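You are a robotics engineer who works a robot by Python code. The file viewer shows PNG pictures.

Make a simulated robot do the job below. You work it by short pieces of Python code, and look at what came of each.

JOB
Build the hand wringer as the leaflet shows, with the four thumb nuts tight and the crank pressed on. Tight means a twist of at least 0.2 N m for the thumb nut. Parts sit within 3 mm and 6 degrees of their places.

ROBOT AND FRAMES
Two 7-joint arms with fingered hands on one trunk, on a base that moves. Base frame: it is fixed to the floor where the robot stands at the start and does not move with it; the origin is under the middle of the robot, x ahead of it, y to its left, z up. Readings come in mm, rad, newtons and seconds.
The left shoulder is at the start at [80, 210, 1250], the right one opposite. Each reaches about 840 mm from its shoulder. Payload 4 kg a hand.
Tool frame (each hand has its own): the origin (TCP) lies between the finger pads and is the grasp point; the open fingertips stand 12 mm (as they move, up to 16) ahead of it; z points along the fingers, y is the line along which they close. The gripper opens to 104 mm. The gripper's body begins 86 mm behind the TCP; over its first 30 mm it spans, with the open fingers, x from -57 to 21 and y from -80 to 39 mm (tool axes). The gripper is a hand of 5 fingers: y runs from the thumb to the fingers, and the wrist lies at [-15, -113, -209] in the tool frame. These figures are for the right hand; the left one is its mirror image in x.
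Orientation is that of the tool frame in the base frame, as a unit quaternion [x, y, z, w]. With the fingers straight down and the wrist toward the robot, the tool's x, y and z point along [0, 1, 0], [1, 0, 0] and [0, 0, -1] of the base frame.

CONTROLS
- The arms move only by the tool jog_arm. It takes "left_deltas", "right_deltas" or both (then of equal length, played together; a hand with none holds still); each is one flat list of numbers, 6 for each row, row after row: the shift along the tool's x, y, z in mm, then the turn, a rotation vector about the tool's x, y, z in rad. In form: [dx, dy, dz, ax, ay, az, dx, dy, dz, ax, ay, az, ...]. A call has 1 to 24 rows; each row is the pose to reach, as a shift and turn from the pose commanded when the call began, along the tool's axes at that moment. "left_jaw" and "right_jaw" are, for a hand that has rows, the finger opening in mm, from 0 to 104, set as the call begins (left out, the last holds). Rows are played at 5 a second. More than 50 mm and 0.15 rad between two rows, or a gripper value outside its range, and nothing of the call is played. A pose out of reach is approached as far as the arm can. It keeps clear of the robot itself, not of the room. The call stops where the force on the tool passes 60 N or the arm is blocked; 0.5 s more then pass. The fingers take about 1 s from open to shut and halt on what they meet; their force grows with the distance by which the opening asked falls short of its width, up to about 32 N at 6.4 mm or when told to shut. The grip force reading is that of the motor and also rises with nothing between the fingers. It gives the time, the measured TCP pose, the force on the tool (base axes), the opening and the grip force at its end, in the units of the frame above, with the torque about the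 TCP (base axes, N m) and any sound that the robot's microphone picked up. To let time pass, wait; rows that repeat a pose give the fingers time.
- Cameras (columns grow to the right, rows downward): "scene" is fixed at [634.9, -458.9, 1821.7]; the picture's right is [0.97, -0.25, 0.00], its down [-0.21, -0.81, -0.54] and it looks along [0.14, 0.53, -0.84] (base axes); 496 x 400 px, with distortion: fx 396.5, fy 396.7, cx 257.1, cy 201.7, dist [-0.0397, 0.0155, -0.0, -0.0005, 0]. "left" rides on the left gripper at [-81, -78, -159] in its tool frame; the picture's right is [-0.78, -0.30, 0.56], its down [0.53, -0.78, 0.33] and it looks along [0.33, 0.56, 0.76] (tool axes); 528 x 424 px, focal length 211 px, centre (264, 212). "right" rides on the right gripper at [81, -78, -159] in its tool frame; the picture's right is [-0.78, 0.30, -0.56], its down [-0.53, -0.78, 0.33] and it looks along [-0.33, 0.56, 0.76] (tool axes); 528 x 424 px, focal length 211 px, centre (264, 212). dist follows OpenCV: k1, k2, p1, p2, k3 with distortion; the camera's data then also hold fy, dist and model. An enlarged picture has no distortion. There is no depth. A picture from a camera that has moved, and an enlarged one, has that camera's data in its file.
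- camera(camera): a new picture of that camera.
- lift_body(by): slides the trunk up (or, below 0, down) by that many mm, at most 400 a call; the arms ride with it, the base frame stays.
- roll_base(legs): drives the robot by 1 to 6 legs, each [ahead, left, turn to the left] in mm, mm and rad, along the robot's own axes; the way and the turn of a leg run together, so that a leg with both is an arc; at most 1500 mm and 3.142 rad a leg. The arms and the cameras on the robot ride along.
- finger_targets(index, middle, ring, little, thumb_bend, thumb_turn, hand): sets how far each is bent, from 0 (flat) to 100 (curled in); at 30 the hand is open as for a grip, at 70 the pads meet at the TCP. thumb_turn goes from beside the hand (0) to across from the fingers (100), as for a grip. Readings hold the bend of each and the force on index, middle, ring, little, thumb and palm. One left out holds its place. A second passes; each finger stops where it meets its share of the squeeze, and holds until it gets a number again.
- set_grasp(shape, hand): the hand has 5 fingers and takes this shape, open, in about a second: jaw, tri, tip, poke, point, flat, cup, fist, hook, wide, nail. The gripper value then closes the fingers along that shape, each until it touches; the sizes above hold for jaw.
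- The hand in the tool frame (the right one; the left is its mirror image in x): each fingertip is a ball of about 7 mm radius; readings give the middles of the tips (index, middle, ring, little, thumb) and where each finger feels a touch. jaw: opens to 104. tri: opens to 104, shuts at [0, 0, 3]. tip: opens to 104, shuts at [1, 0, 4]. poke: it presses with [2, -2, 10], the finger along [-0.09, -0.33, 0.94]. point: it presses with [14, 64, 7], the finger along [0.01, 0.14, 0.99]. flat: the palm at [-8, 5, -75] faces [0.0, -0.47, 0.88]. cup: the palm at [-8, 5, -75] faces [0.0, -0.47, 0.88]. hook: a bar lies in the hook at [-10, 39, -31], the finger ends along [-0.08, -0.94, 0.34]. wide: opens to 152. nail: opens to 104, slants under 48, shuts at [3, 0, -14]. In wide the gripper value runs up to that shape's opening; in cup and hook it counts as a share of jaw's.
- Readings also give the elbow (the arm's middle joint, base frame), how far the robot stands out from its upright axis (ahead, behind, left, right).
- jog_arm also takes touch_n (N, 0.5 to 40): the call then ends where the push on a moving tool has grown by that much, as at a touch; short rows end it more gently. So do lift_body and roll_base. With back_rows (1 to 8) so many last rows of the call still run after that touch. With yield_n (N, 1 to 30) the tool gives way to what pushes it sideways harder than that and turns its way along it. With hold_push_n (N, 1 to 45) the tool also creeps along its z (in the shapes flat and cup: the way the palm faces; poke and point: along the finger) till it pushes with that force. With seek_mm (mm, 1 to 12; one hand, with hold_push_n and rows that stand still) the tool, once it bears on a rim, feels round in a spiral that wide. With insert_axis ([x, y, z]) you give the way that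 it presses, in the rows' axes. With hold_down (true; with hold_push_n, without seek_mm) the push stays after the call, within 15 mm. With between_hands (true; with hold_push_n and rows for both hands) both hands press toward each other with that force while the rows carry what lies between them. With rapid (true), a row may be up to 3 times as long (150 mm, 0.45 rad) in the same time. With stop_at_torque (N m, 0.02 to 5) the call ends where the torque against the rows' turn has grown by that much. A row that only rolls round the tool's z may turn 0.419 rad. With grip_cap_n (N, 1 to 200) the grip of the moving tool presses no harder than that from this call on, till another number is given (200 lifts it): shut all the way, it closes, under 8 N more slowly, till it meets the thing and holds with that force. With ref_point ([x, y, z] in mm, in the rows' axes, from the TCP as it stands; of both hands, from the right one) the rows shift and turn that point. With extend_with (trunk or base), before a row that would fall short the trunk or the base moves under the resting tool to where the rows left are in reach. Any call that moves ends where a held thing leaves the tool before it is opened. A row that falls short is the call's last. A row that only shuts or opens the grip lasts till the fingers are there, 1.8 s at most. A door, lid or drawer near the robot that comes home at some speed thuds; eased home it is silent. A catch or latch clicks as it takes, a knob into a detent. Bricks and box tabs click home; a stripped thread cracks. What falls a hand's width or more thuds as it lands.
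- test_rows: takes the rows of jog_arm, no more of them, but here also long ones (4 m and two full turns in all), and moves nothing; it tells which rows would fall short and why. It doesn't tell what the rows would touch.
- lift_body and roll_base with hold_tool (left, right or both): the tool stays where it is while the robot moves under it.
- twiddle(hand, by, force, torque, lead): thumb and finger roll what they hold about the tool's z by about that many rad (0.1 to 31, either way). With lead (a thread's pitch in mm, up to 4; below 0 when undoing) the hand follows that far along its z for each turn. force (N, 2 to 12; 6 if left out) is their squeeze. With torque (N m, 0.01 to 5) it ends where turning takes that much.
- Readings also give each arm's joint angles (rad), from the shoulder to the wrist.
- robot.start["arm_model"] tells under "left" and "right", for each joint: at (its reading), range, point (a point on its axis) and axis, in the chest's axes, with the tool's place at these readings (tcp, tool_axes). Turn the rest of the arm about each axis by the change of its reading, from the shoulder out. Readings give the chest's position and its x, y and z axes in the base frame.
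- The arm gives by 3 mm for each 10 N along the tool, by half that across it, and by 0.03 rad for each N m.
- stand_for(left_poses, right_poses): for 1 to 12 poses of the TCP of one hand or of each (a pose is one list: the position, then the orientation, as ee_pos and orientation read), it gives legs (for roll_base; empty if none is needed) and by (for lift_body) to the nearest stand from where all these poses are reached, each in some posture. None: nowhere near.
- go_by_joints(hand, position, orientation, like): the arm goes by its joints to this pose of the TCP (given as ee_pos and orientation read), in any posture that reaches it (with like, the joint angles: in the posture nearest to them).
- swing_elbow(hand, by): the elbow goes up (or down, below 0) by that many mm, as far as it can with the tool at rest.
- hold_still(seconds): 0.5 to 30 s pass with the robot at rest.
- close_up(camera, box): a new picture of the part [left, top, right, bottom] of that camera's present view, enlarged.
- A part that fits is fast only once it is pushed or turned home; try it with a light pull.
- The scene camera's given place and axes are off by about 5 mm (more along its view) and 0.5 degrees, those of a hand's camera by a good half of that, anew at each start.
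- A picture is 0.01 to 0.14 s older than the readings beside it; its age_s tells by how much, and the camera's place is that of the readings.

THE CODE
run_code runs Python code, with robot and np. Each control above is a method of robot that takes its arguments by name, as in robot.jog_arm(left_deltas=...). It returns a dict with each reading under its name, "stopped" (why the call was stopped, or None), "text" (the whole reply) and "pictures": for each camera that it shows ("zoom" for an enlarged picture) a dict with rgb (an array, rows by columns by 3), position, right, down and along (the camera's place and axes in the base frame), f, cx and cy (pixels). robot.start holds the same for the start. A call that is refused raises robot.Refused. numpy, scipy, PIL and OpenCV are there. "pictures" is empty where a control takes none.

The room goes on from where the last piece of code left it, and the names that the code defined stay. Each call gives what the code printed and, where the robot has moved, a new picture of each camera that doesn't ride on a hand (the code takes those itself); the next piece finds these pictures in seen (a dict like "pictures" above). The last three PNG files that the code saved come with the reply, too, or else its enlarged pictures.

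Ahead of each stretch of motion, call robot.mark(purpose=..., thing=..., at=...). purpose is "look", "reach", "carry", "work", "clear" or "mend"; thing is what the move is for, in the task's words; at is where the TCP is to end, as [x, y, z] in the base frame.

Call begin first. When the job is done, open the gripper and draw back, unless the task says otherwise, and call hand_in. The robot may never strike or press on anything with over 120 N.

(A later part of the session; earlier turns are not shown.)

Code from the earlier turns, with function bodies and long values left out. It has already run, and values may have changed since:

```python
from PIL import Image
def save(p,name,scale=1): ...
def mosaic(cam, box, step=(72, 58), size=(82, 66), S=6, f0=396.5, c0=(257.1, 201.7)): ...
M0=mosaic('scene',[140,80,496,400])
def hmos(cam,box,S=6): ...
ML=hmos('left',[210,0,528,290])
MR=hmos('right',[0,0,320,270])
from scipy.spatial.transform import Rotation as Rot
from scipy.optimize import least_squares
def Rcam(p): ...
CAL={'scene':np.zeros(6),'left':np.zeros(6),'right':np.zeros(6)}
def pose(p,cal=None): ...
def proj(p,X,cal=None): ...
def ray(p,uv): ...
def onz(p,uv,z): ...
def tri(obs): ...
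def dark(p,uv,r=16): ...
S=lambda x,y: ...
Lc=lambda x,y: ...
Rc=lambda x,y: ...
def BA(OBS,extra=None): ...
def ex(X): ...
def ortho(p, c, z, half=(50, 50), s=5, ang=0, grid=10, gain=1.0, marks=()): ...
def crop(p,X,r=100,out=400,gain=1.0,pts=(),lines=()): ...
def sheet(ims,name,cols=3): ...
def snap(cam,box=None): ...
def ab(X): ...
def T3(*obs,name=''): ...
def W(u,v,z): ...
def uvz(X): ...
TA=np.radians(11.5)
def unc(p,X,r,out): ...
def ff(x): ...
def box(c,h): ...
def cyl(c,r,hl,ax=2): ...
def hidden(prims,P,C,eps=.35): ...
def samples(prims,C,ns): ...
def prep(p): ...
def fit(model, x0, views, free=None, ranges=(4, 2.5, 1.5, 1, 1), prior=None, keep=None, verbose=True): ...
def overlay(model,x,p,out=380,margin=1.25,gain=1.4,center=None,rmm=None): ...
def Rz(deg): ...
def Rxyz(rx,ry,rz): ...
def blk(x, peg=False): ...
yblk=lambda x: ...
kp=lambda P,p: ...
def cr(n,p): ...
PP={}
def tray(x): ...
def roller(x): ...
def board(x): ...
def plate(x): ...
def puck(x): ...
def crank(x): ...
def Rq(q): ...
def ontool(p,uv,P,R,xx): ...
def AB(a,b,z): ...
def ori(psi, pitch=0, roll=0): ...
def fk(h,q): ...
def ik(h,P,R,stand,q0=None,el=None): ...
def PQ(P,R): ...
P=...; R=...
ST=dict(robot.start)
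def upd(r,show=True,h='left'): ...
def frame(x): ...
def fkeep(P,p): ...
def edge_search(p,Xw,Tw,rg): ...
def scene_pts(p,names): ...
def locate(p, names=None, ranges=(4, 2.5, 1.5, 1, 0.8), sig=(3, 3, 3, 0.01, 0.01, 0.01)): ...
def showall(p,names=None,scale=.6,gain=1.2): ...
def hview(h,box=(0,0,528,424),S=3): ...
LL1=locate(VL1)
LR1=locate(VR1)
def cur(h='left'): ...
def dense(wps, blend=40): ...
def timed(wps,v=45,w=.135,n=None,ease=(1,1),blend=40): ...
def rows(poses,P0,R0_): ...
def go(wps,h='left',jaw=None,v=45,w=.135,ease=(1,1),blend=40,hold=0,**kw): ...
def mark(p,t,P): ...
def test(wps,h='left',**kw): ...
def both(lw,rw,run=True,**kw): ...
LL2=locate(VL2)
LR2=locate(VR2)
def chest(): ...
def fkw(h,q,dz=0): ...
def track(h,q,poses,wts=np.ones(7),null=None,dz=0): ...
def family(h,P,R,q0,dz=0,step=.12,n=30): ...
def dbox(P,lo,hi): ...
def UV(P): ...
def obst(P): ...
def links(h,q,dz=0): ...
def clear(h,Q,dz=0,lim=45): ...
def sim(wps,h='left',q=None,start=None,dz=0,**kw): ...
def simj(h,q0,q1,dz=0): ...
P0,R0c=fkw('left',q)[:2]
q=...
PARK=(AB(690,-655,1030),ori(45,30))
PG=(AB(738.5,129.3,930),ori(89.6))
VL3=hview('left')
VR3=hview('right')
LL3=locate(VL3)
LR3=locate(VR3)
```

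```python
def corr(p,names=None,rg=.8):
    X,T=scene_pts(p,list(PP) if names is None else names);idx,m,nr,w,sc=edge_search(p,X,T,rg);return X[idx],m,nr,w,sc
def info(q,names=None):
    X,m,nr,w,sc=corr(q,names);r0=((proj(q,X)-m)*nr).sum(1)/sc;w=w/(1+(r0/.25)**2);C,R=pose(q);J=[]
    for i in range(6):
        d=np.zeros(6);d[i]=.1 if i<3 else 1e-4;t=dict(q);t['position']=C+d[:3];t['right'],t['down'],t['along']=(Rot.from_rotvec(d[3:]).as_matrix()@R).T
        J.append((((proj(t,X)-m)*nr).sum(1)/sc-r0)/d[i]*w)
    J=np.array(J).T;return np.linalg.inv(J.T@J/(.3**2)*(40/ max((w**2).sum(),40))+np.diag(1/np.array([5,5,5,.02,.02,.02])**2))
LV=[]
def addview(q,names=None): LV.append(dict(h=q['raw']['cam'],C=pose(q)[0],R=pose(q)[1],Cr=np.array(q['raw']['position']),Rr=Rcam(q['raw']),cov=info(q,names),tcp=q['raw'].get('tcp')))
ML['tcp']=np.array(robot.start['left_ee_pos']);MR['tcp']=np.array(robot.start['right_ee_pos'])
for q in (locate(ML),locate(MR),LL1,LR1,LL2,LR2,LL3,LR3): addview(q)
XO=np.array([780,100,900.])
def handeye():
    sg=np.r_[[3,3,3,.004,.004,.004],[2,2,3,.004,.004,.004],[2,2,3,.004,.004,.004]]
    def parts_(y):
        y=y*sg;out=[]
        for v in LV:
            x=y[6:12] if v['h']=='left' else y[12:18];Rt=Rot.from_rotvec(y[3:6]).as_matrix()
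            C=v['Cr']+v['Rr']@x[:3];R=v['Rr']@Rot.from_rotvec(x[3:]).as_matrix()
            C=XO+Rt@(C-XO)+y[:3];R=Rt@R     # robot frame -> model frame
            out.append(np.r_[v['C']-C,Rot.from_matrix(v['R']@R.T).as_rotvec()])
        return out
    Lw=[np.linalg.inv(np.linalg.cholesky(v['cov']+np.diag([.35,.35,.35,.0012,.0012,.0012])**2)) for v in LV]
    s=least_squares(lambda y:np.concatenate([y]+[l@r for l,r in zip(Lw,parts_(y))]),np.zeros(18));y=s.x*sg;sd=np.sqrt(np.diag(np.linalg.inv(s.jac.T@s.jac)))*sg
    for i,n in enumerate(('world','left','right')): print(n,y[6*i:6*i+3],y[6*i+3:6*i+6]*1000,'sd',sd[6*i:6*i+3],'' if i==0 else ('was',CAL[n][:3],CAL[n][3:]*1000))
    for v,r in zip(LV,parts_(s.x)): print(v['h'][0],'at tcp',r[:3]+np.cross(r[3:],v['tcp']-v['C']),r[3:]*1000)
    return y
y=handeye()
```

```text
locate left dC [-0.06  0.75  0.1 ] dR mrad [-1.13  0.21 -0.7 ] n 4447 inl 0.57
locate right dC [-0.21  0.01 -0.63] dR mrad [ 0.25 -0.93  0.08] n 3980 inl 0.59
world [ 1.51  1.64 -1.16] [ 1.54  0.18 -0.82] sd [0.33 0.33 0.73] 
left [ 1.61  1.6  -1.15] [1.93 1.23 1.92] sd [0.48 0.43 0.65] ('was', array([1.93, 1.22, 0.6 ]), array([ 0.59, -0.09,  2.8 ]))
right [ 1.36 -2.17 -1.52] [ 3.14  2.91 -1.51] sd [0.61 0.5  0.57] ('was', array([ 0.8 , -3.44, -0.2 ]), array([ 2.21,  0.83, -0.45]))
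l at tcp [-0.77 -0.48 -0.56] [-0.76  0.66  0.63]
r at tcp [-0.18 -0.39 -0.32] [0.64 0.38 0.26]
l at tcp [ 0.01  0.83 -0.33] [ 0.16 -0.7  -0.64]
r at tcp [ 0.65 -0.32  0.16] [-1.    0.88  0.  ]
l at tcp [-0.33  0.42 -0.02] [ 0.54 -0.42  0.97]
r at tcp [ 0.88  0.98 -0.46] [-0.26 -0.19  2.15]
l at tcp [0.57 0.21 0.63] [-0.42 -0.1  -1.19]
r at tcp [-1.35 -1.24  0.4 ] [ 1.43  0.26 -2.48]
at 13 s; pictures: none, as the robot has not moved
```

```python
def setcal(y):
    global TWt,TWR
    TWt=y[:3].copy();TWR=Rot.from_rotvec(y[3:6]).as_matrix();CAL['left']=y[6:12].copy();CAL['right']=y[12:18].copy()
setcal(y)
def tow(P,R): return XO+TWR@(np.array(P,float)-XO)+TWt,TWR@R
def pose(p,cal=None):
    c=(CAL if cal is None else cal)[p['cam']]
    R=Rcam(p);C,R=np.array(p['position'])+R@c[:3],R@Rot.from_rotvec(c[3:]).as_matrix()
    return tow(C,R) if p['cam'] in('left','right') else (C,R)
def cur(h='left'): return tow(ST[h+'_ee_pos'],Rq(ST[h+'_orientation']))
def chest():
    R=np.array(ST['chest axes']).T;u,s,vt=np.linalg.svd(R);return tow(np.array(ST['chest position'])+[2.6,2.3,-2.7],u@vt)
def links(h,q,dz=0):
    p,r,pts,axs=fkw(h,q,dz);m=-1 if h=='left' else 1
    seg=lambda a,b,n:a+np.linspace(0,1,n)[:,None]*(b-a)
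    hb=p+r@[-15*m,-45,-118]
    return {'upper':(seg(pts[1],pts[3],6),55),'elbow':(pts[3][None],66),'fore':(seg(pts[3],pts[5],8),48),'wrist':(seg(pts[5],hb,4)[:3],52),'cam':((p+r@[81*m,-78,-159])[None],28)}
def truetcp(q):
    # TCP in the model frame, as the located picture implies
    p=q['raw'];C,R=pose(p);Cl,Rl_=pose(q);P,Rt=tow(p['tcp'],p['Rt']);D=Rl_@R.T;return Cl+D@(P-C),D@Rt
WC=PP['frame'][:2].copy();WA=np.radians(PP['frame'][3]);PW=np.degrees(WA-TA)
print(ab(cur()[0]),ab(truetcp(LL3)[0]),fkw('left',ST['left_joint angles'])[0]-cur()[0])
x=fit(tray,PP['tray'],[M0,locate(ML),locate(MR),LL1,LL2,LL3],free=range(7),ranges=(1.5,1,1));print(ab(x[:3]))
sheet([crop(LL3,AB(720,184,880),130,450,1.5),crop(LL3,AB(720,80,880),170,450,1.5),crop(LL1,AB(720,184,880),130,450,1.8)],'a.png')
```

```text
[738.62 133.07 929.82] [739.22 133.16 930.45] [ 1.35 -0.57 -1.35]
locate left dC [-0.62 -0.41 -0.45] dR mrad [-0.76  0.66  0.63] n 4450 inl 0.57
locate right dC [-0.15 -0.52 -0.25] dR mrad [0.64 0.36 0.26] n 3981 inl 0.59
fit [693.75, 275.18, 867.94, 11.14, 227.19, 95.75, 22.26, 0.0, 0.0] med 0.40
[734.68 131.35 867.94]
at 13 s; pictures: a.png
```

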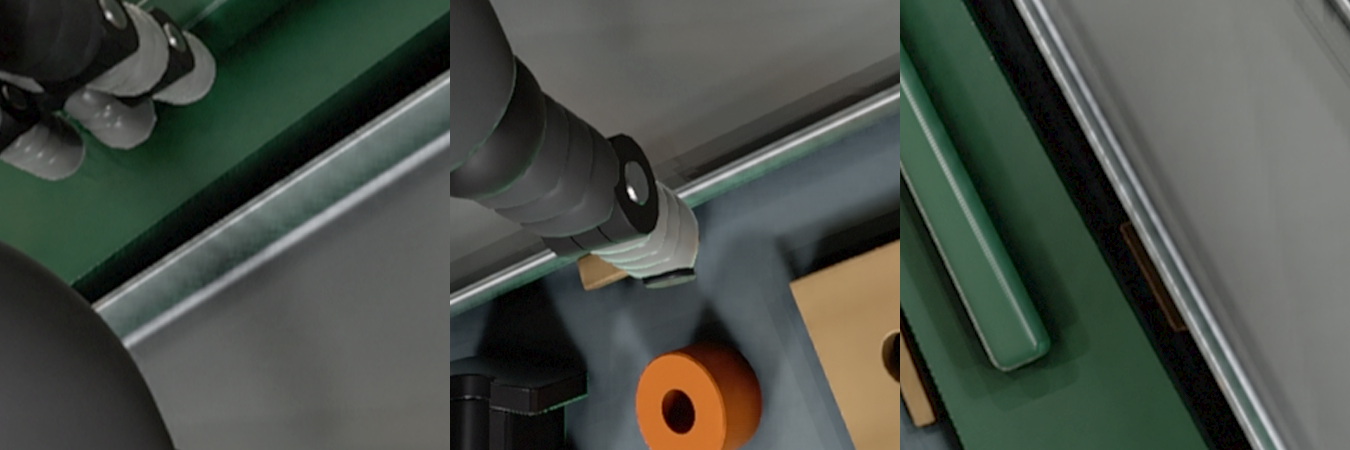

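```python
G=(AB(738.5,129.8,886),ori(89.65))
r=go([(G[0]+[0,0,22],G[1],8),G],v=12,touch_n=4)
if not r['stopped']:
    r=upd(robot.jog_arm(left_deltas=[0]*6,left_jaw=87,grip_cap_n=16));print(ST['left_fingertips'],ST['left_gripper_force'])
VL4=hview('left');LL4=locate(VL4,[n for n in PP if n!='tray']);print(ab(truetcp(LL4)[0]))
xt=fit(tray,PP['tray'],[LL4],free=[0,1,3],ranges=(2.5,1.5,1));print(ab(xt[:3]))
sheet([showall(LL4,scale=.6)],'a.png')
```

```text
t 14.8 stop None | ab [738.15 126.07 887.6 ] uvz [-16.12 421.1  887.6 ] F [0.2, 0.6, 0.6] w 103.8 ff [0.9, 0.0, 0.0, 0.0, 0.0, 0.0] el [ 430.   82. 1073.]
  > left joints allow a turn about the tool's z of: [4.712, -0.698]
  > stops so far: 1
   err [ 2.05 -2.    0.71] mrad [-4.62  1.58  4.91]
t 16.1 stop None | ab [738.15 126.58 887.8 ] uvz [-16.15 421.61 887.8 ] F [0.1, 2.7, 1.0] w 95.8 ff [11.2, 4.3, 2.0, 0.1, 14.8, 0.0] el [ 428.   83. 1075.]
  > left joints allow a turn about the tool's z of: [4.712, -0.698]
  > stops so far: 1
[[-5.8, 57.2, 2.9], [10.0, 55.2, 2.9], [28.4, 56.1, 0.0], [43.3, 52.3, -16.2], [0.1, -51.7, 3.7]] 15.8
locate left dC [-0.78  0.31 -1.1 ] dR mrad [-0.76 -0.1  -1.99] n 1723 inl 0.61
[739.56 128.44 885.76]
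fit [693.94, 275.28, 868.67, 11.17, 226.95, 95.5, 21.79, 0.0, 0.0] med 0.30
[734.89 131.4  868.67]
at 16 s; pictures: scene, a.png
```

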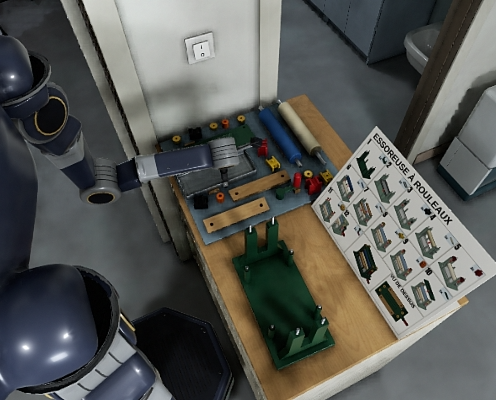

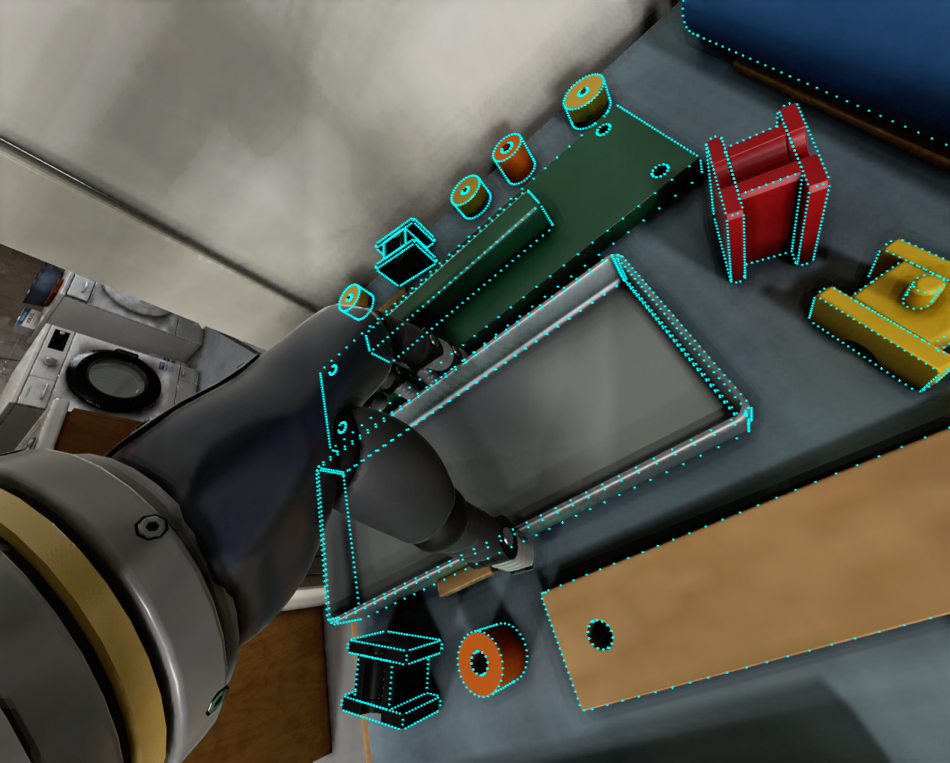

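```python
CMD={'left':cur('left'),'right':cur('right')}
def go(wps,h='left',jaw=None,v=45,w=.135,ease=(1,1),blend=40,hold=0,check=True,**kw):
    ps=timed([CMD[h]]+wps,v=v,w=w,ease=ease,blend=blend)
    if check:
        Q=track(h,ST[h+'_joint angles'],ps);c=clear(h,Q,lim=35)
        if c<8: print('NOT RUN: too close');return None
        sub=ps if len(ps)<=24 else [ps[int(i)] for i in np.linspace(0,len(ps)-1,24)]
        t=robot.test_rows(**{h+'_deltas':rows(sub,*CMD[h])})['text']
        if 'fall short' in t: print('NOT RUN:',t.split('\n')[0]);return None
    ps+=[ps[-1]]*hold
    while ps:
        m=len(ps) if len(ps)<=24 else (len(ps)+1)//2 if len(ps)<=48 else 24
        a={h+'_deltas':rows(ps[:m],*CMD[h])}
        if jaw is not None: a[h+'_jaw']=float(jaw)
        r=upd(robot.jog_arm(**a,**kw),h=h)
        if r['stopped'] or 'hold_push_n' in kw or 'yield_n' in kw: CMD[h]=cur(h)
        else: CMD[h]=ps[m-1]
        ps=ps[m:]
        if r['stopped']: break
    P,R=cur(h);print('   err',P-wps[-1][0],'mrad',Rot.from_matrix(R@wps[-1][1].T).as_rotvec()*1000)
    return r
def upd(r,show=True,h='left'):
    ST.update({k_:v for k_,v in r.items() if k_ not in('pictures',)})
    if show:
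        P=cur(h)[0]
        print('t',ST['clock'],'| ab',np.round(ab(P),1),'uvz',np.round(uvz(P),1),'F',ST[h+'_ft_force'],'w',ST[h+'_grip_width'],'ff',ST[h+'_finger forces'],'el',np.round(ab(np.array(ST[h+'_elbow']))))
        for l in r['text'].split('\n'):
            key=l.split(':')[0]
            if not(key.startswith('left_') or key.startswith('right_') or 'joints allow' in key or key in('stops so far','clock','trunk travel left (down, up)','robot x, y, heading','stands out','chest position','chest axes')) and l.strip(): print('  >',l)
    return r
def inhand(q,md,x):
    P,R=truetcp(q);_,Ro,to=md(x);return R.T@(to-P),R.T@Ro
def tcp_for(H,to,Ro):
    R=Ro@H[1].T;return to-R@H[0],R
def RW(deg=0): return Rz(np.degrees(WA)+deg)
H=inhand(LL4,tray,xt);print(H[0],Rot.from_matrix(H[1]).as_euler('xyz',degrees=True))
T1=tcp_for(H,W(0,0,1066),RW(-90));print(uvz(T1[0]),Rot.from_matrix(T1[1]@ori(PW).T).as_rotvec()*1000)
P0,R0c=CMD['left']
wp=[(P0+[0,0,50],R0c,25),(AB(735,70,1095),ori(65),70),(AB(730,-170,1100),ori(20),60),T1]
Q=sim(wp);Q2=sim([(T1[0]-[0,0,190],T1[1])],q=Q[-1]);test(wp)
```

```text
[ 4.67  3.   17.08] [-179.82    0.02 -179.85]
[  -2.93   -4.68 1083.09] [-0.12  3.21  2.64]
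  left clear: {} mg 0.00(j6,row 3) end 0.28 el [ 475.  -90. 1103.]
  left clear: {'wrist/frame': (31, 6), 'cam/frame': (22, 6)} mg 0.32(j6,row 0) end 0.80 el [ 439.  -34. 1076.]
17 rows: every row is in reach
at 16 s; pictures: scene
```

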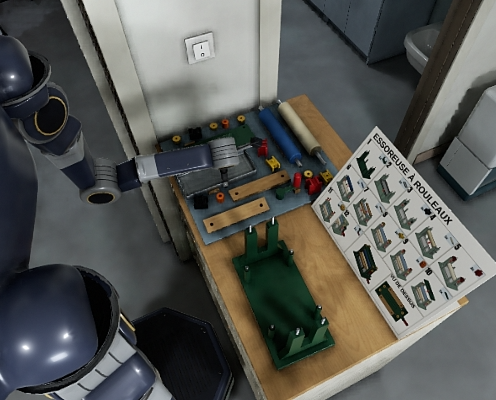

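```python
wp=[(P0+[0,0,55],R0c,25),(AB(738,75,1092),ori(48),70),(AB(732,-170,1103),ori(12),60),T1]
mark('carry','drip tray',T1[0]-[0,0,190])
r=go(wp,v=42)
def held(H,p):
    P,R=truetcp(p) if 'raw' in p else tow(p['tcp'],p['Rt']);return P+R@H[0],R@H[1]
def setx(x,to,Ro,irx):
    x=np.array(x,float);e=Rot.from_matrix(Ro).as_euler('xyz',degrees=True);x[:3]=to;x[3]=e[2]
    if irx[0] is not None: x[irx[0]]=e[0]
    x[irx[1]]=e[1];return x
xt0=PP.pop('tray')
VL5=hview('left');LL5=locate(VL5,['frame']);VR5=hview('right',(0,0,264,212),6);LR5=locate(VR5,['frame']);S5=mosaic('scene',[215,205,365,385]);S5['cam']='scene'
x0=setx(xt0,*held(H,LL5),(7,8));print(uvz(x0[:3]),x0[3]-np.degrees(WA),x0[7:])
xt=fit(tray,x0,[LL5,LR5,S5],free=[0,1,2,3,7,8],ranges=(4,2.5,1.5,1));print(uvz(xt[:3]),xt[3]-np.degrees(WA),xt[7:])
sheet([overlay(tray,xt,p,520,1.1) for p in (LL5,LR5,S5)],'a.png')
```

```text
left clear: {} mg 0.01(j6,row 8) end 0.20 el [ 531.  -53. 1111.]
t 20.2 | ab [ 721.1 -297.6 1083.6] uvz [  -6.5   -2.8 1083.6] F [0.1, -0.1, -1.6] w 95.6 ff [8.9, 4.1, 2.4, 0.0, 15.4, 0.0] el [ 541.  -40. 1118.]
   err [-3.79  1.4   0.46] mrad [-3.07  3.73 -6.75]
locate left dC [-2.12  1.1  -0.36] dR mrad [-2.14 -5.68 -2.71] n 813 inl 0.47
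locate right dC [ 2.28 -0.58 -1.7 ] dR mrad [ 4.19 -3.24  2.86] n 1070 inl 0.46
[  -4.38    2.48 1066.28] -90.54278767180683 [ 0.07 -0.31]
fit [767.5, -141.56, 1065.72, -82.52, 226.95, 95.5, 21.79, 0.28, 0.87] med 0.30
[  -4.09    3.22 1065.72] -90.41374206472233 [0.28 0.87]
at 20 s; pictures: scene, a.png
```

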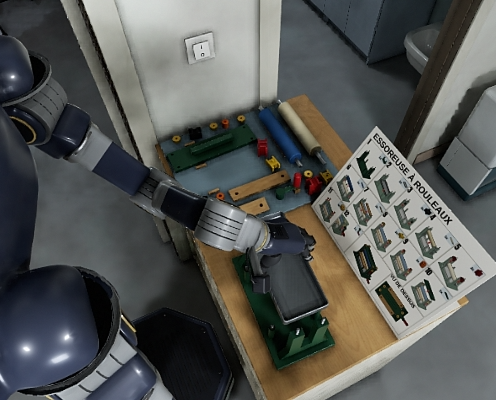

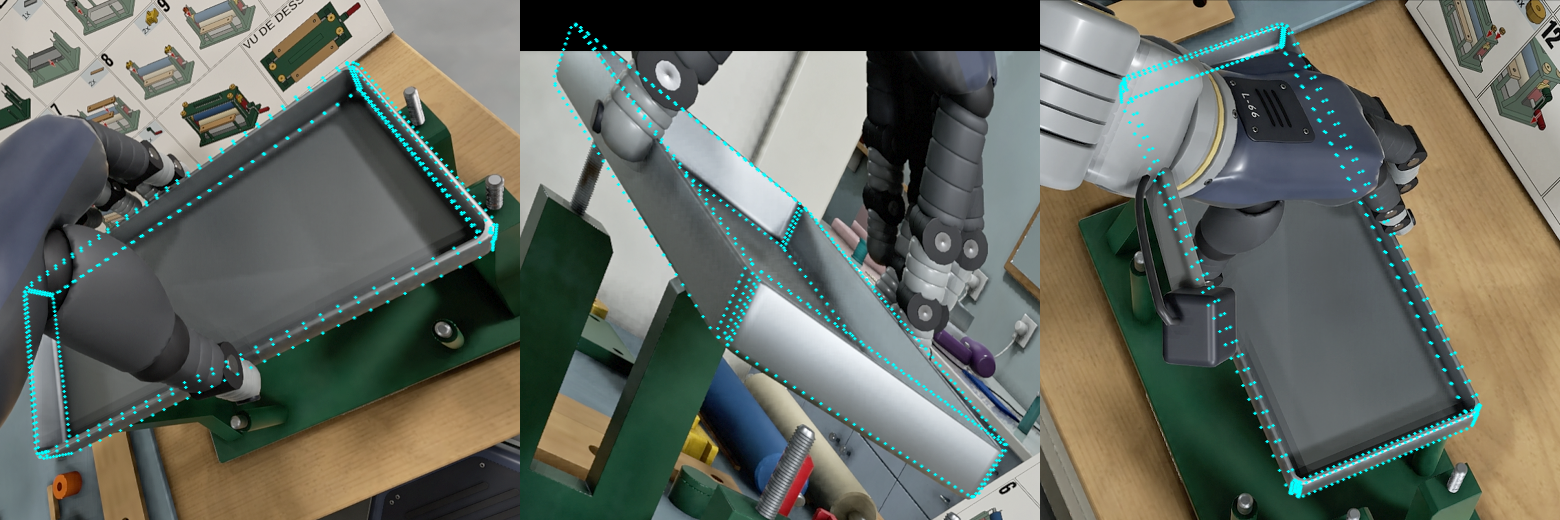

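```python
def getcmd(h='left'):
    key=h+' fingertips at the last pose, as now bent (base frame)';D=[];Y=[]
    for d in ([1500.3,0,0],[-1500,0.3,0],[0,1500.6,0],[0,-1500,0.6],[0.5,0,1500],[0,0,-1500.4]):
        r=robot.test_rows(**{h+'_deltas':d+[0,0,0]});D.append(d);Y.append(np.mean(r[key],0))
    D=np.array(D);Y=np.array(Y);u,s,vt=np.linalg.svd((Y-Y.mean(0)).T@(D-D.mean(0)));R=u@vt
    P=(Y-D@R.T).mean(0)-R@np.mean(ST[h+'_fingertips'],0)
    return tow(P,R),np.abs(Y-D@R.T-(Y-D@R.T).mean(0)).max()
import time
t0=time.time();(Pc,Rc_),res=getcmd();print(time.time()-t0,res)
P,R=cur();print('meas-cmd',P-Pc,Rot.from_matrix(R@Rc_.T).as_rotvec()*1000);print('mine-cmd',CMD['left'][0]-Pc,Rot.from_matrix(CMD['left'][1]@Rc_.T).as_rotvec()*1000)
```

```text
Traceback (most recent call last):
  File "code33", line 10, in <module>
    t0=time.time();(Pc,Rc_),res=getcmd();print(time.time()-t0,res)
                                ~~~~~~^^
  File "code33", line 5, in getcmd
    r=robot.test_rows(**{h+'_deltas':d+[0,0,0]});D.append(d);Y.append(np.mean(r[key],0))
Refused: 1500.3 is not a number from -1500 to 1500
at 20 s; pictures: none, as the robot has not moved
```

```python
def getcmd(h='left'):
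    key=h+' fingertips at the last pose, as now bent (base frame)';D=[];Y=[]
    for d in ([1490.3,0,0],[-1490,0.3,0],[0,1490.6,0],[0,-1490,0.6],[0.5,0,1490],[0,0,-1490.4]):
        r=robot.test_rows(**{h+'_deltas':d+[0,0,0]});D.append(d);Y.append(np.mean(r[key],0))
    D=np.array(D);Y=np.array(Y);u,s,vt=np.linalg.svd((Y-Y.mean(0)).T@(D-D.mean(0)));R=u@vt
    P=(Y-D@R.T).mean(0)-R@np.mean(ST[h+'_fingertips'],0)
    return tow(P,R),np.abs(Y-D@R.T-(Y-D@R.T).mean(0)).max()
t0=time.time();(Pc,Rc_),res=getcmd();print(time.time()-t0,res)
P,R=cur();print('meas-cmd',P-Pc,Rot.from_matrix(R@Rc_.T).as_rotvec()*1000);print('mine-cmd',CMD['left'][0]-Pc,Rot.from_matrix(CMD['left'][1]@Rc_.T).as_rotvec()*1000)
```

```text
11.2241690158844 0.22329150471591674
meas-cmd [ 0.1   0.69 -0.27] [ 0.83  5.37 -0.59]
mine-cmd [ 3.89 -0.71 -0.73] [3.89 1.64 6.17]
at 20 s; pictures: scene
```

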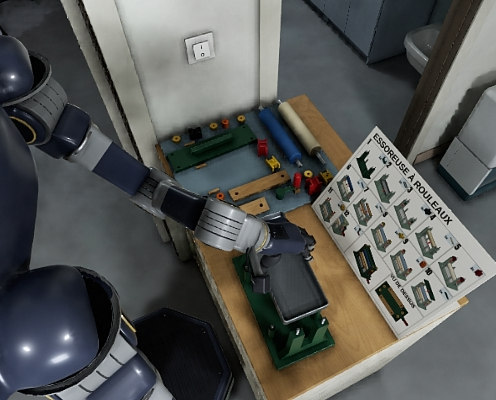

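```python
def getcmd(h='left'):
    key=h+' fingertips at the last pose, as now bent (base frame)';D=[];Y=[]
    for d in ([1200.3,0.2,0],[-600,1000.6,0.4],[-600.5,-1000,0.7]):
        r=robot.test_rows(**{h+'_deltas':d+[0,0,0]});D.append(d);Y.append(np.mean(r[key],0))
    D=np.array(D);Y=np.array(Y);u,s,vt=np.linalg.svd((Y-Y.mean(0)).T@(D-D.mean(0)));R=u@np.diag([1,1,np.linalg.det(u@vt)])@vt
    P=(Y-D@R.T).mean(0)-R@np.mean(ST[h+'_fingertips'],0)
    return tow(P,R)
CMD['left']=(Pc,Rc_)
def go(wps,h='left',jaw=None,v=45,w=.135,ease=(1,1),blend=40,hold=0,check=True,**kw):
    ps=timed([CMD[h]]+wps,v=v,w=w,ease=ease,blend=blend)
    if check:
        Q=track(h,ST[h+'_joint angles'],ps);c=clear(h,Q,lim=35)
        if c<8: print('NOT RUN: too close');return None
        sub=ps if len(ps)<=24 else [ps[int(i)] for i in np.linspace(0,len(ps)-1,24)]
        t=robot.test_rows(**{h+'_deltas':rows(sub,*CMD[h])})['text']
        if 'fall short' in t: print('NOT RUN:',t.split('\n')[0]);return None
    ps+=[ps[-1]]*hold
    while ps:
        m=len(ps) if len(ps)<=24 else (len(ps)+1)//2 if len(ps)<=48 else 24
        a={h+'_deltas':rows(ps[:m],*CMD[h])}
        if jaw is not None: a[h+'_jaw']=float(jaw)
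        r=upd(robot.jog_arm(**a,**kw),h=h)
        if r['stopped'] or 'hold_push_n' in kw or 'yield_n' in kw: CMD[h]=getcmd(h)
        else: CMD[h]=ps[m-1]
        ps=ps[m:]
        if r['stopped']: break
    P,R=cur(h);print('   meas-cmd',P-CMD[h][0],'mrad',np.round(Rot.from_matrix(R@CMD[h][1].T).as_rotvec()*1000,1))
    return r
def shifted(to,Ro,to2,Ro2,h='left',tilt=1.0):
    rv=Rot.from_matrix(Ro2@Ro.T).as_rotvec()*[tilt,tilt,1];D=Rot.from_rotvec(rv).as_matrix();P,R=CMD[h];return to2+D@(P-to),D@R
_,Ro,to=tray(xt);to=to+RW()@[0,-.4,0]
A=shifted(to,Ro,W(0,0,1045),RW(-90),tilt=.5);B=(A[0]-[0,0,1045-886],A[1])
r=go([(A[0],A[1],8),B],v=28)
VL6=hview('left');LL6=locate(VL6,['frame']);VR6=hview('right',(0,0,264,212),6);LR6=locate(VR6,['frame']);S6=mosaic('scene',[215,205,365,385]);S6['cam']='scene'
x0=setx(xt0,*held(H,LL6),(7,8));print(uvz(x0[:3]),x0[3]-np.degrees(WA),x0[7:])
xt=fit(tray,x0,[LL6,LR6,S6],free=[0,1,2,3,7,8],ranges=(3,2,1.5,1));print(uvz(xt[:3]),xt[3]-np.degrees(WA),xt[7:])
sheet([overlay(tray,xt,p,520,1.1) for p in (LL6,LR6,S6)],'a.png')
```

```text
  left clear: {'cam/frame': (22, 8)} mg 0.21(j6,row 0) end 0.70 el [ 492.   -4. 1084.]
t 22.4 | ab [ 724.5 -302.5  903.3] uvz [ -2.7  -7.5 903.3] F [-0.4, -0.6, -2.1] w 96.2 ff [8.2, 4.0, 2.3, 0.0, 15.1, 0.0] el [ 488.   -2. 1086.]
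   meas-cmd [-0.05 -1.33 -0.81] mrad [-5.3  0.2 -2.2]
locate left dC [-0.38  0.39  0.03] dR mrad [-0.65 -4.36 -2.09] n 718 inl 0.61
locate right dC [ 1.78 -0.28 -0.88] dR mrad [ 2.61 -3.04  1.43] n 979 inl 0.49
[  0.76  -3.02 886.45] -90.18492666657023 [ 0.11 -1.03]
fit [772.32, -146.07, 887.0, -82.46, 226.95, 95.5, 21.79, 0.01, 0.82] med 0.34
[  0.07  -1.9  887.  ] -90.35136718211773 [0.01 0.82]
at 22 s; pictures: scene, a.png
```

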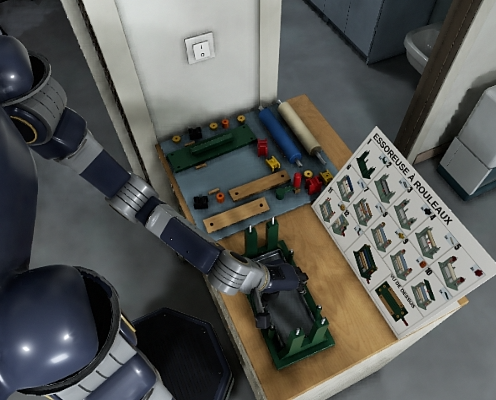

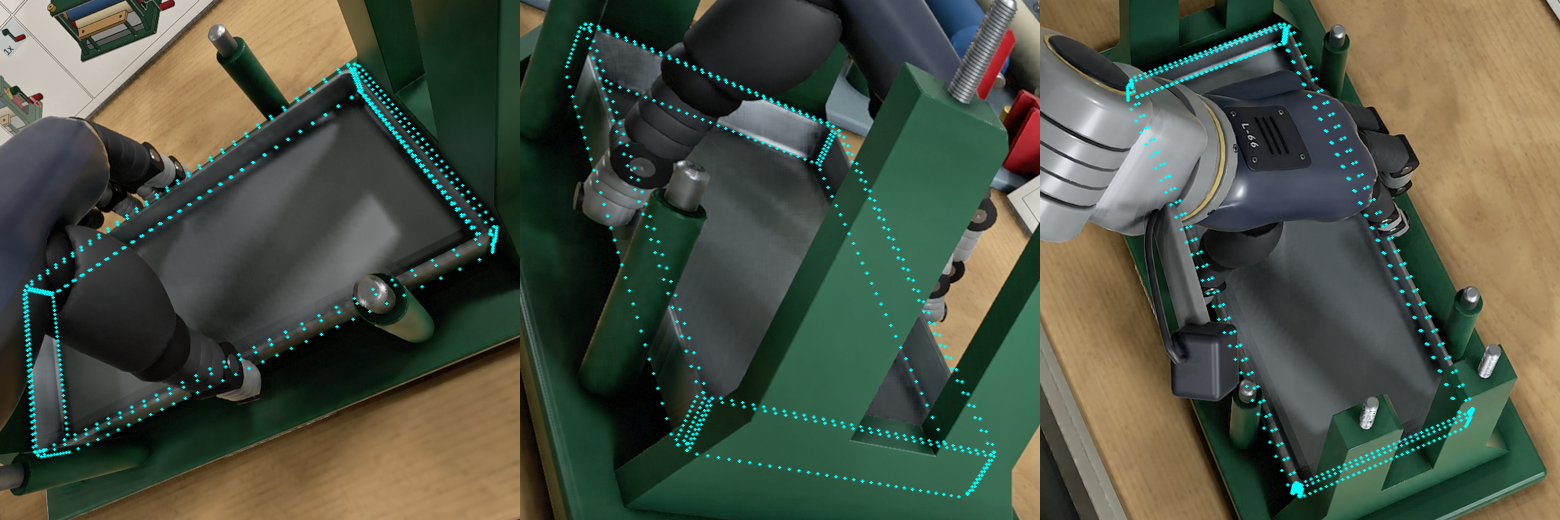

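```python
P,R=CMD['left'];R2=Rz(.25)@R;A=P+RW()@[-.2,2.2,-3]
r=go([(A,R2,2),(A-[0,0,14],R2)],v=4,touch_n=4,ease=(0,0))
VL7=hview('left');LL7=locate(VL7,['frame']);S7=mosaic('scene',[215,205,365,385]);S7['cam']='scene'
x0=setx(xt0,*held(H,LL7),(7,8));print(uvz(x0[:3]),x0[3]-np.degrees(WA),x0[7:])
x0[2]=874.5;x0[7:]=0
xt=fit(tray,x0,[LL7,S7],free=[0,1,3],ranges=(3,2,1.5,1));print(uvz(xt[:3]),xt[3]-np.degrees(WA),xt[7:])
```

```text
left clear: {'wrist/frame': (25, 4), 'cam/frame': (23, 0)} mg 0.71(j6,row 0) end 0.75 el [ 490.   -2. 1083.]
t 23.9 | ab [ 725.4 -299.1  894.1] uvz [ -2.1  -4.  894.1] F [0.2, -0.1, -1.5] w 96.2 ff [8.9, 4.0, 2.4, 0.0, 14.8, 0.0] el [ 484.    0. 1086.]
  > stopped in row 5 (left hand): the force on the tool changed by as much as was asked; the commanded pose now lies on the row's line, as far along as the tool got
   meas-cmd [ 0.3   0.2  -0.58] mrad [-3.6 -3.9  3.4]
locate left dC [-0.96 -0.05 -0.35] dR mrad [ 2.63 -3.71 -1.75] n 695 inl 0.61
[  0.78   0.75 877.06] -89.5952591446343 [ 0.35 -0.78]
fit [773.96, -143.16, 874.5, -81.58, 226.95, 95.5, 21.79, 0.0, 0.0] med 0.33
[  2.09   0.76 874.5 ] -89.47063231351004 [0. 0.]
at 24 s; pictures: scene, 337_zoom.png, 338_zoom.png, 339_zoom.png
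```

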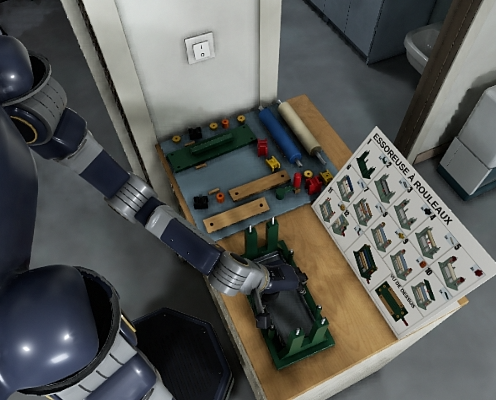

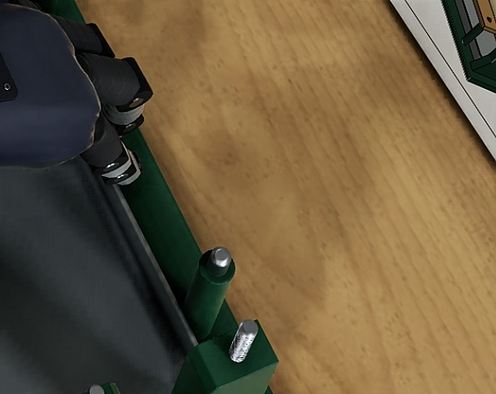

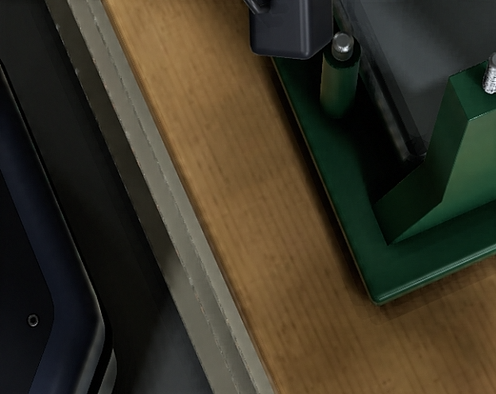

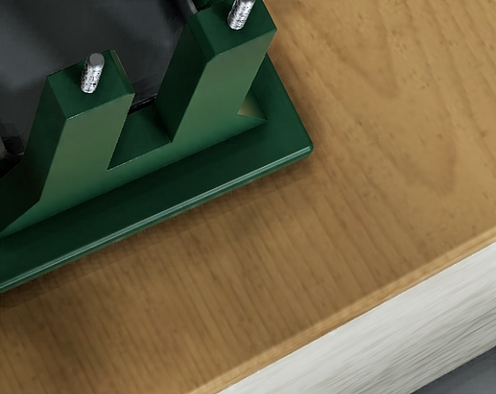

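```python
def nopic(): Image.new('RGB',(8,8)).save('x.png')
def bpose(n,psi0):
    x=PP[n];y=x[3]-np.degrees(TA)+90;y=y+180*np.round((psi0-y)/180);return y
P,R=CMD['left']
for psi0 in(-110,70):
    ps=bpose('K1',psi0);print(ps)
    Pk=np.r_[PP['K1'][:2],925]
    wp=[(np.r_[P[:2],1075],R,40),(AB(700,-150,1095),ori(PW+(ps-PW)*.35),60),(AB(660,30,1010),ori(ps*.95),60),(Pk,ori(ps))]
    Q=sim(wp)
    Q2=sim([(Pk+[0,0,40],ori(ps),30),(AB(690,-40,1080),ori(ps+(PW-90-ps)*.3),60),(W(0,-100,1095),ori(PW-90),40),(W(0,-125,1056),ori(PW-90))],q=Q[-1])
    Q3=sim([(W(0,-125,985),ori(PW-90))],q=Q2[-1])
nopic()
```

```text
-111.39800205134922
  left clear: {'cam/frame': (24, 0)} mg 0.02(j6,row 17) end 0.09 el [ 413.  138. 1086.]
  left clear: {} mg 0.01(j6,row 2) end 0.82 el [ 633.  -36. 1195.]
  left clear: {'wrist/frame': (44, 3)} mg 0.84(j6,row 0) end 0.92 el [ 616.  -36. 1173.]
68.60199794865078
  left clear: {'cam/frame': (24, 0)} mg 0.01(j6,row 10) end 0.30 el [ 331.   79. 1077.]
  left clear: {} mg 0.16(j6,row 1) end 0.55 el [ 542. -115. 1150.]
  left clear: {'wrist/frame': (44, 3)} mg 0.58(j6,row 0) end 0.72 el [ 530. -103. 1134.]
at 24 s; pictures: x.png
```

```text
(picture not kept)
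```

```python
def jog(poses,h='left',jaw=None,**kw):
    a={h+'_deltas':rows(poses,*CMD[h])}
    if jaw is not None: a[h+'_jaw']=float(jaw)
    r=upd(robot.jog_arm(**a,**kw),h=h)
    CMD[h]=getcmd(h) if (r['stopped'] or 'hold_push_n' in kw or 'yield_n' in kw) else poses[-1]
    return r
P,R=CMD['left'];P=P+RW()@[-.6,-.4,-1.2]
mark('clear','drip tray',P);r=jog([(P,R)],jaw=104)
ps=bpose('K1',-110);Pk=np.r_[PP['K1'][:2],930]
mark('reach','black bearing block',Pk-[0,0,43])
wp=[(np.r_[P[:2],1078],R,35),(AB(700,-150,1098),ori(PW+(ps-PW)*.35),60),(AB(660,30,1015),ori(ps*.95),60),(Pk,ori(ps))]
r=go(wp)
def look(h='left',names=None,S=3,box=(0,0,528,424)):
    v=hview(h,box,S);q=locate(v,names)
    P,R=truetcp(q);Pm,Rm=cur(h);print('  true-meas',P-Pm,np.round(Rot.from_matrix(R@Rm.T).as_rotvec()*1000,1));return q
def scene(box=(215,205,365,385)):
    s=mosaic('scene',list(box));s['cam']='scene';return s
L8=look();S8=scene();R8=look('right',['frame'],6,(0,0,264,212))
xt=fit(tray,xt,[S8,R8],free=[0,1,3],ranges=(3,2,1.5,1));print(uvz(xt[:3]),xt[3]-np.degrees(WA));PP['tray']=xt
xk=fit(blk,PP['K1'],[L8],free=[0,1,3],keep=kp,ranges=(2,1.2,1));print(xk[:4]-PP['K1'][:4])
sheet([overlay(tray,xt,S8,520,1.2),overlay(tray,xt,R8,520,1.2),overlay(blk,xk,L8,520,3)],'a.png')
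```

```text
t 24.6 | ab [ 724.3 -299.2  894.4] uvz [ -3.2  -4.2 894.4] F [-0.1, 0.7, 1.8] w 98.4 ff [2.0, 0.1, 0.0, 0.0, 0.4, 0.0] el [ 484.   -2. 1086.]
  left clear: {'cam/frame': (24, 0)} mg 0.01(j6,row 17) end 0.08 el [ 413.  140. 1087.]
t 29.6 | ab [653.9  54.8 931.3] uvz [-95.7 344.7 931.3] F [0.5, 0.0, -0.1] w 101.7 ff [0.1, 0.0, 0.0, 0.1, 0.1, 0.0] el [ 407.  174. 1106.]
   meas-cmd [0.09 1.96 1.29] mrad [-2.4  0.5  3.7]
locate left dC [ 0.56  0.71 -0.29] dR mrad [-2.09  1.98 -2.04] n 2138 inl 0.41
  true-meas [ 0.06  0.24 -0.23] [-2.1  2.  -2. ]
locate right dC [ 2.09 -0.61 -0.91] dR mrad [ 2.62 -3.22  2.44] n 1120 inl 0.45
  true-meas [ 2.23  0.02 -0.22] [ 2.6 -3.2  2.4]
fit [771.9, -141.61, 874.5, -81.51, 226.95, 95.5, 21.79, 0.0, 0.0] med 0.35
[  0.27   2.57 874.5 ] -89.40380878564343
fit [629.91, 182.19, 868.9, -9.94, 39.42, 27.67, 25.31, 5.14, 22.38] med 0.19
[ 0.12  0.04  0.   -0.04]
at 30 s; pictures: scene, a.png
```

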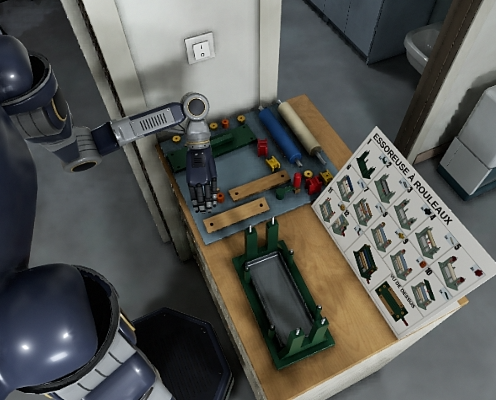

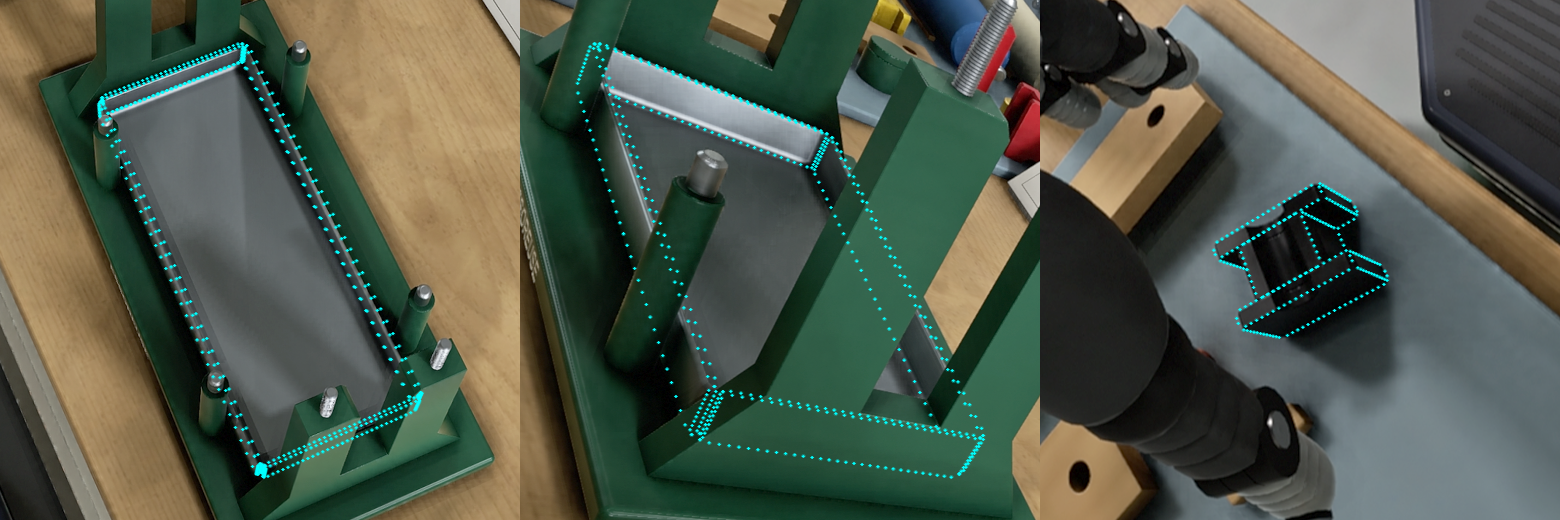

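```python
def rect(l,w,z,v0=0,u0=0): return [W(u0+a*w/2,v0+b*l/2,z) for a,b in((-1,-1),(-1,1),(1,1),(1,-1),(-1,-1))]
ln=[rect(226.95,95.5,874.5+21.8),[W(-61,117.4,874.5),W(61,117.4,874.5)]]
m=tray(xt0)
l0=[[m[2]+m[1]@[a*226.95/2,b*95.5/2,21.8] for a,b in((-1,-1),(-1,1),(1,1),(1,-1),(-1,-1))]]
sheet([crop(S8,W(25,110,890),70,520,1.7,lines=ln),crop(S8,W(0,-108,890),130,520,1.7,lines=ln),crop(R8,W(20,110,890),110,520,1.7,lines=ln),
crop(M0,AB(840,100,885),60,520,1.4,lines=l0),crop(LL4,AB(840,100,885),130,520,1.4,lines=l0),crop(LL7,W(-30,-110,890),130,520,1.7,lines=ln)],'a.png')
```

```text
at 30 s; pictures: a.png
```

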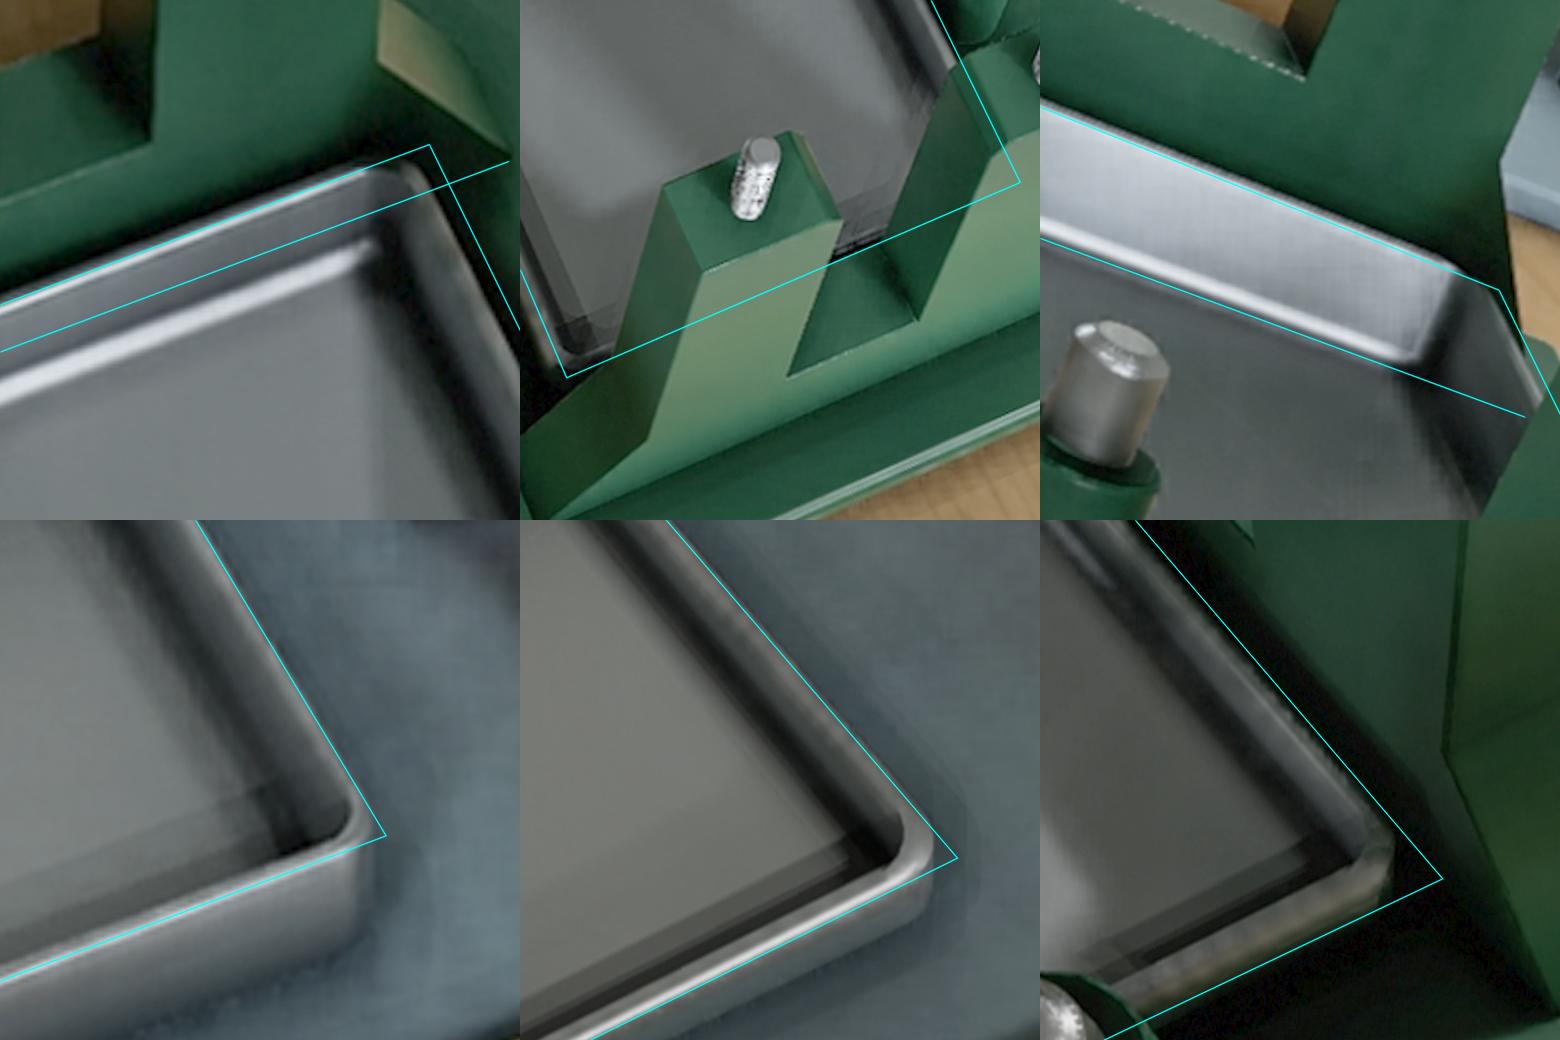

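```python
PP['tray'][:2]=W(0,1.3,0)[:2]
G=(np.r_[xk[:2],887.0]-[0,.7,.4],ori(ps))
r=go([(G[0]+[0,0,25],G[1],8),G],v=9,jaw=44)
r=jog([G],jaw=21,grip_cap_n=12);print(ST['left_fingertips'])
names=[n for n in PP if n!='K1']
L9=look(names=names,S=4)
xk=fit(blk,xk,[L9],free=[0,1,3],keep=kp,ranges=(2.5,1.5,1,.7));H=inhand(L9,blk,xk);print(H[0],Rot.from_matrix(H[1]).as_euler('xyz',degrees=True))
sheet([overlay(blk,xk,L9,600,2.5,1.6)],'a.png')
```

```text
left clear: {} mg 0.19(j6,row 0) end 0.28 el [ 409.  167. 1098.]
t 31.6 | ab [653.7  52.  886.3] uvz [-95.8 341.9 886.3] F [0.0, 0.5, 0.3] w 42.8 ff [0.1, 0.2, 0.0, 0.0, 0.0, 0.0] el [ 407.  165. 1102.]
   meas-cmd [ 0.26 -0.21 -0.31] mrad [-2.4  0.5 -4.3]
t 33.1 | ab [653.7  52.1 886.3] uvz [-95.8 342.  886.3] F [0.3, -0.7, -0.5] w 25.2 ff [7.0, 3.3, 0.0, 0.0, 10.0, 0.1] el [ 407.  165. 1102.]
[[-5.8, 19.2, 4.5], [11.4, 19.7, 4.5], [28.1, 13.6, 0.0], [43.3, 16.3, -12.0], [1.3, -18.9, 2.1]]
locate left dC [-0.09  1.95 -0.05] dR mrad [-4.94 -0.07 -0.35] n 1605 inl 0.46
  true-meas [-0.11  1.14  0.42] [-4.9 -0.1 -0.4]
fit [630.17, 181.02, 868.9, -10.37, 39.42, 27.67, 25.31, 5.14, 22.38] med 0.15
[ 0.36  1.32 17.82] [-179.58   -0.05    0.32]
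at 33 s; pictures: scene, a.png
```

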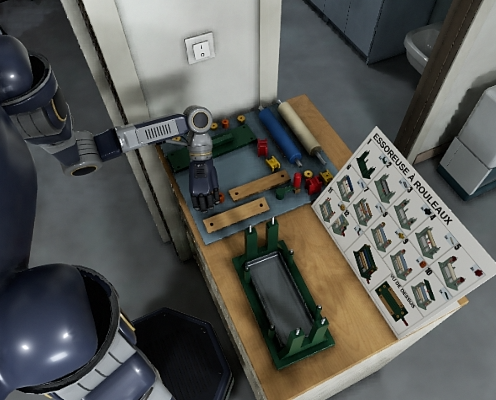

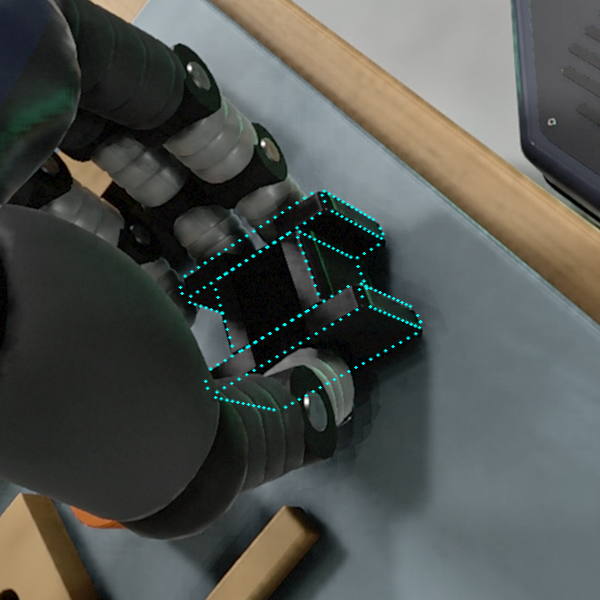

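```python
print(ST['left_bend'])
r=upd(robot.finger_targets(ring=38,little=36,hand='left'));print(ST['left_fingertips'],ST['left_bend'])
nopic()
```

```text
[61.0, 60.0, 65.0, 65.0, 60.0, 100.0]
t 34.1 | ab [653.7  52.  886.4] uvz [-95.8 341.9 886.4] F [0.1, -0.1, -0.3] w 23.4 ff [6.2, 3.4, 0.0, 0.0, 9.3, 0.1] el [ 407.  165. 1102.]
[[-5.8, 19.2, 4.5], [11.4, 19.7, 4.5], [25.4, 31.8, 3.1], [41.5, 33.9, -11.8], [1.3, -18.9, 2.1]] [61.0, 60.0, 50.0, 51.0, 59.0, 100.0]
at 34 s; pictures: scene, x.png
```

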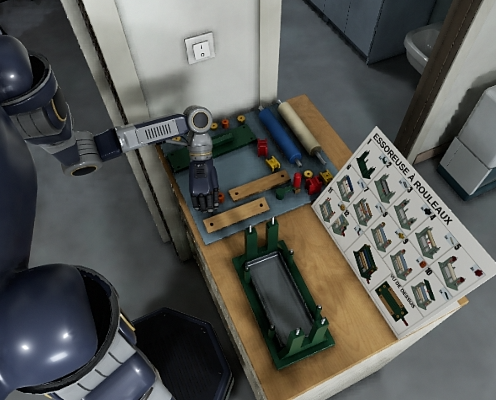

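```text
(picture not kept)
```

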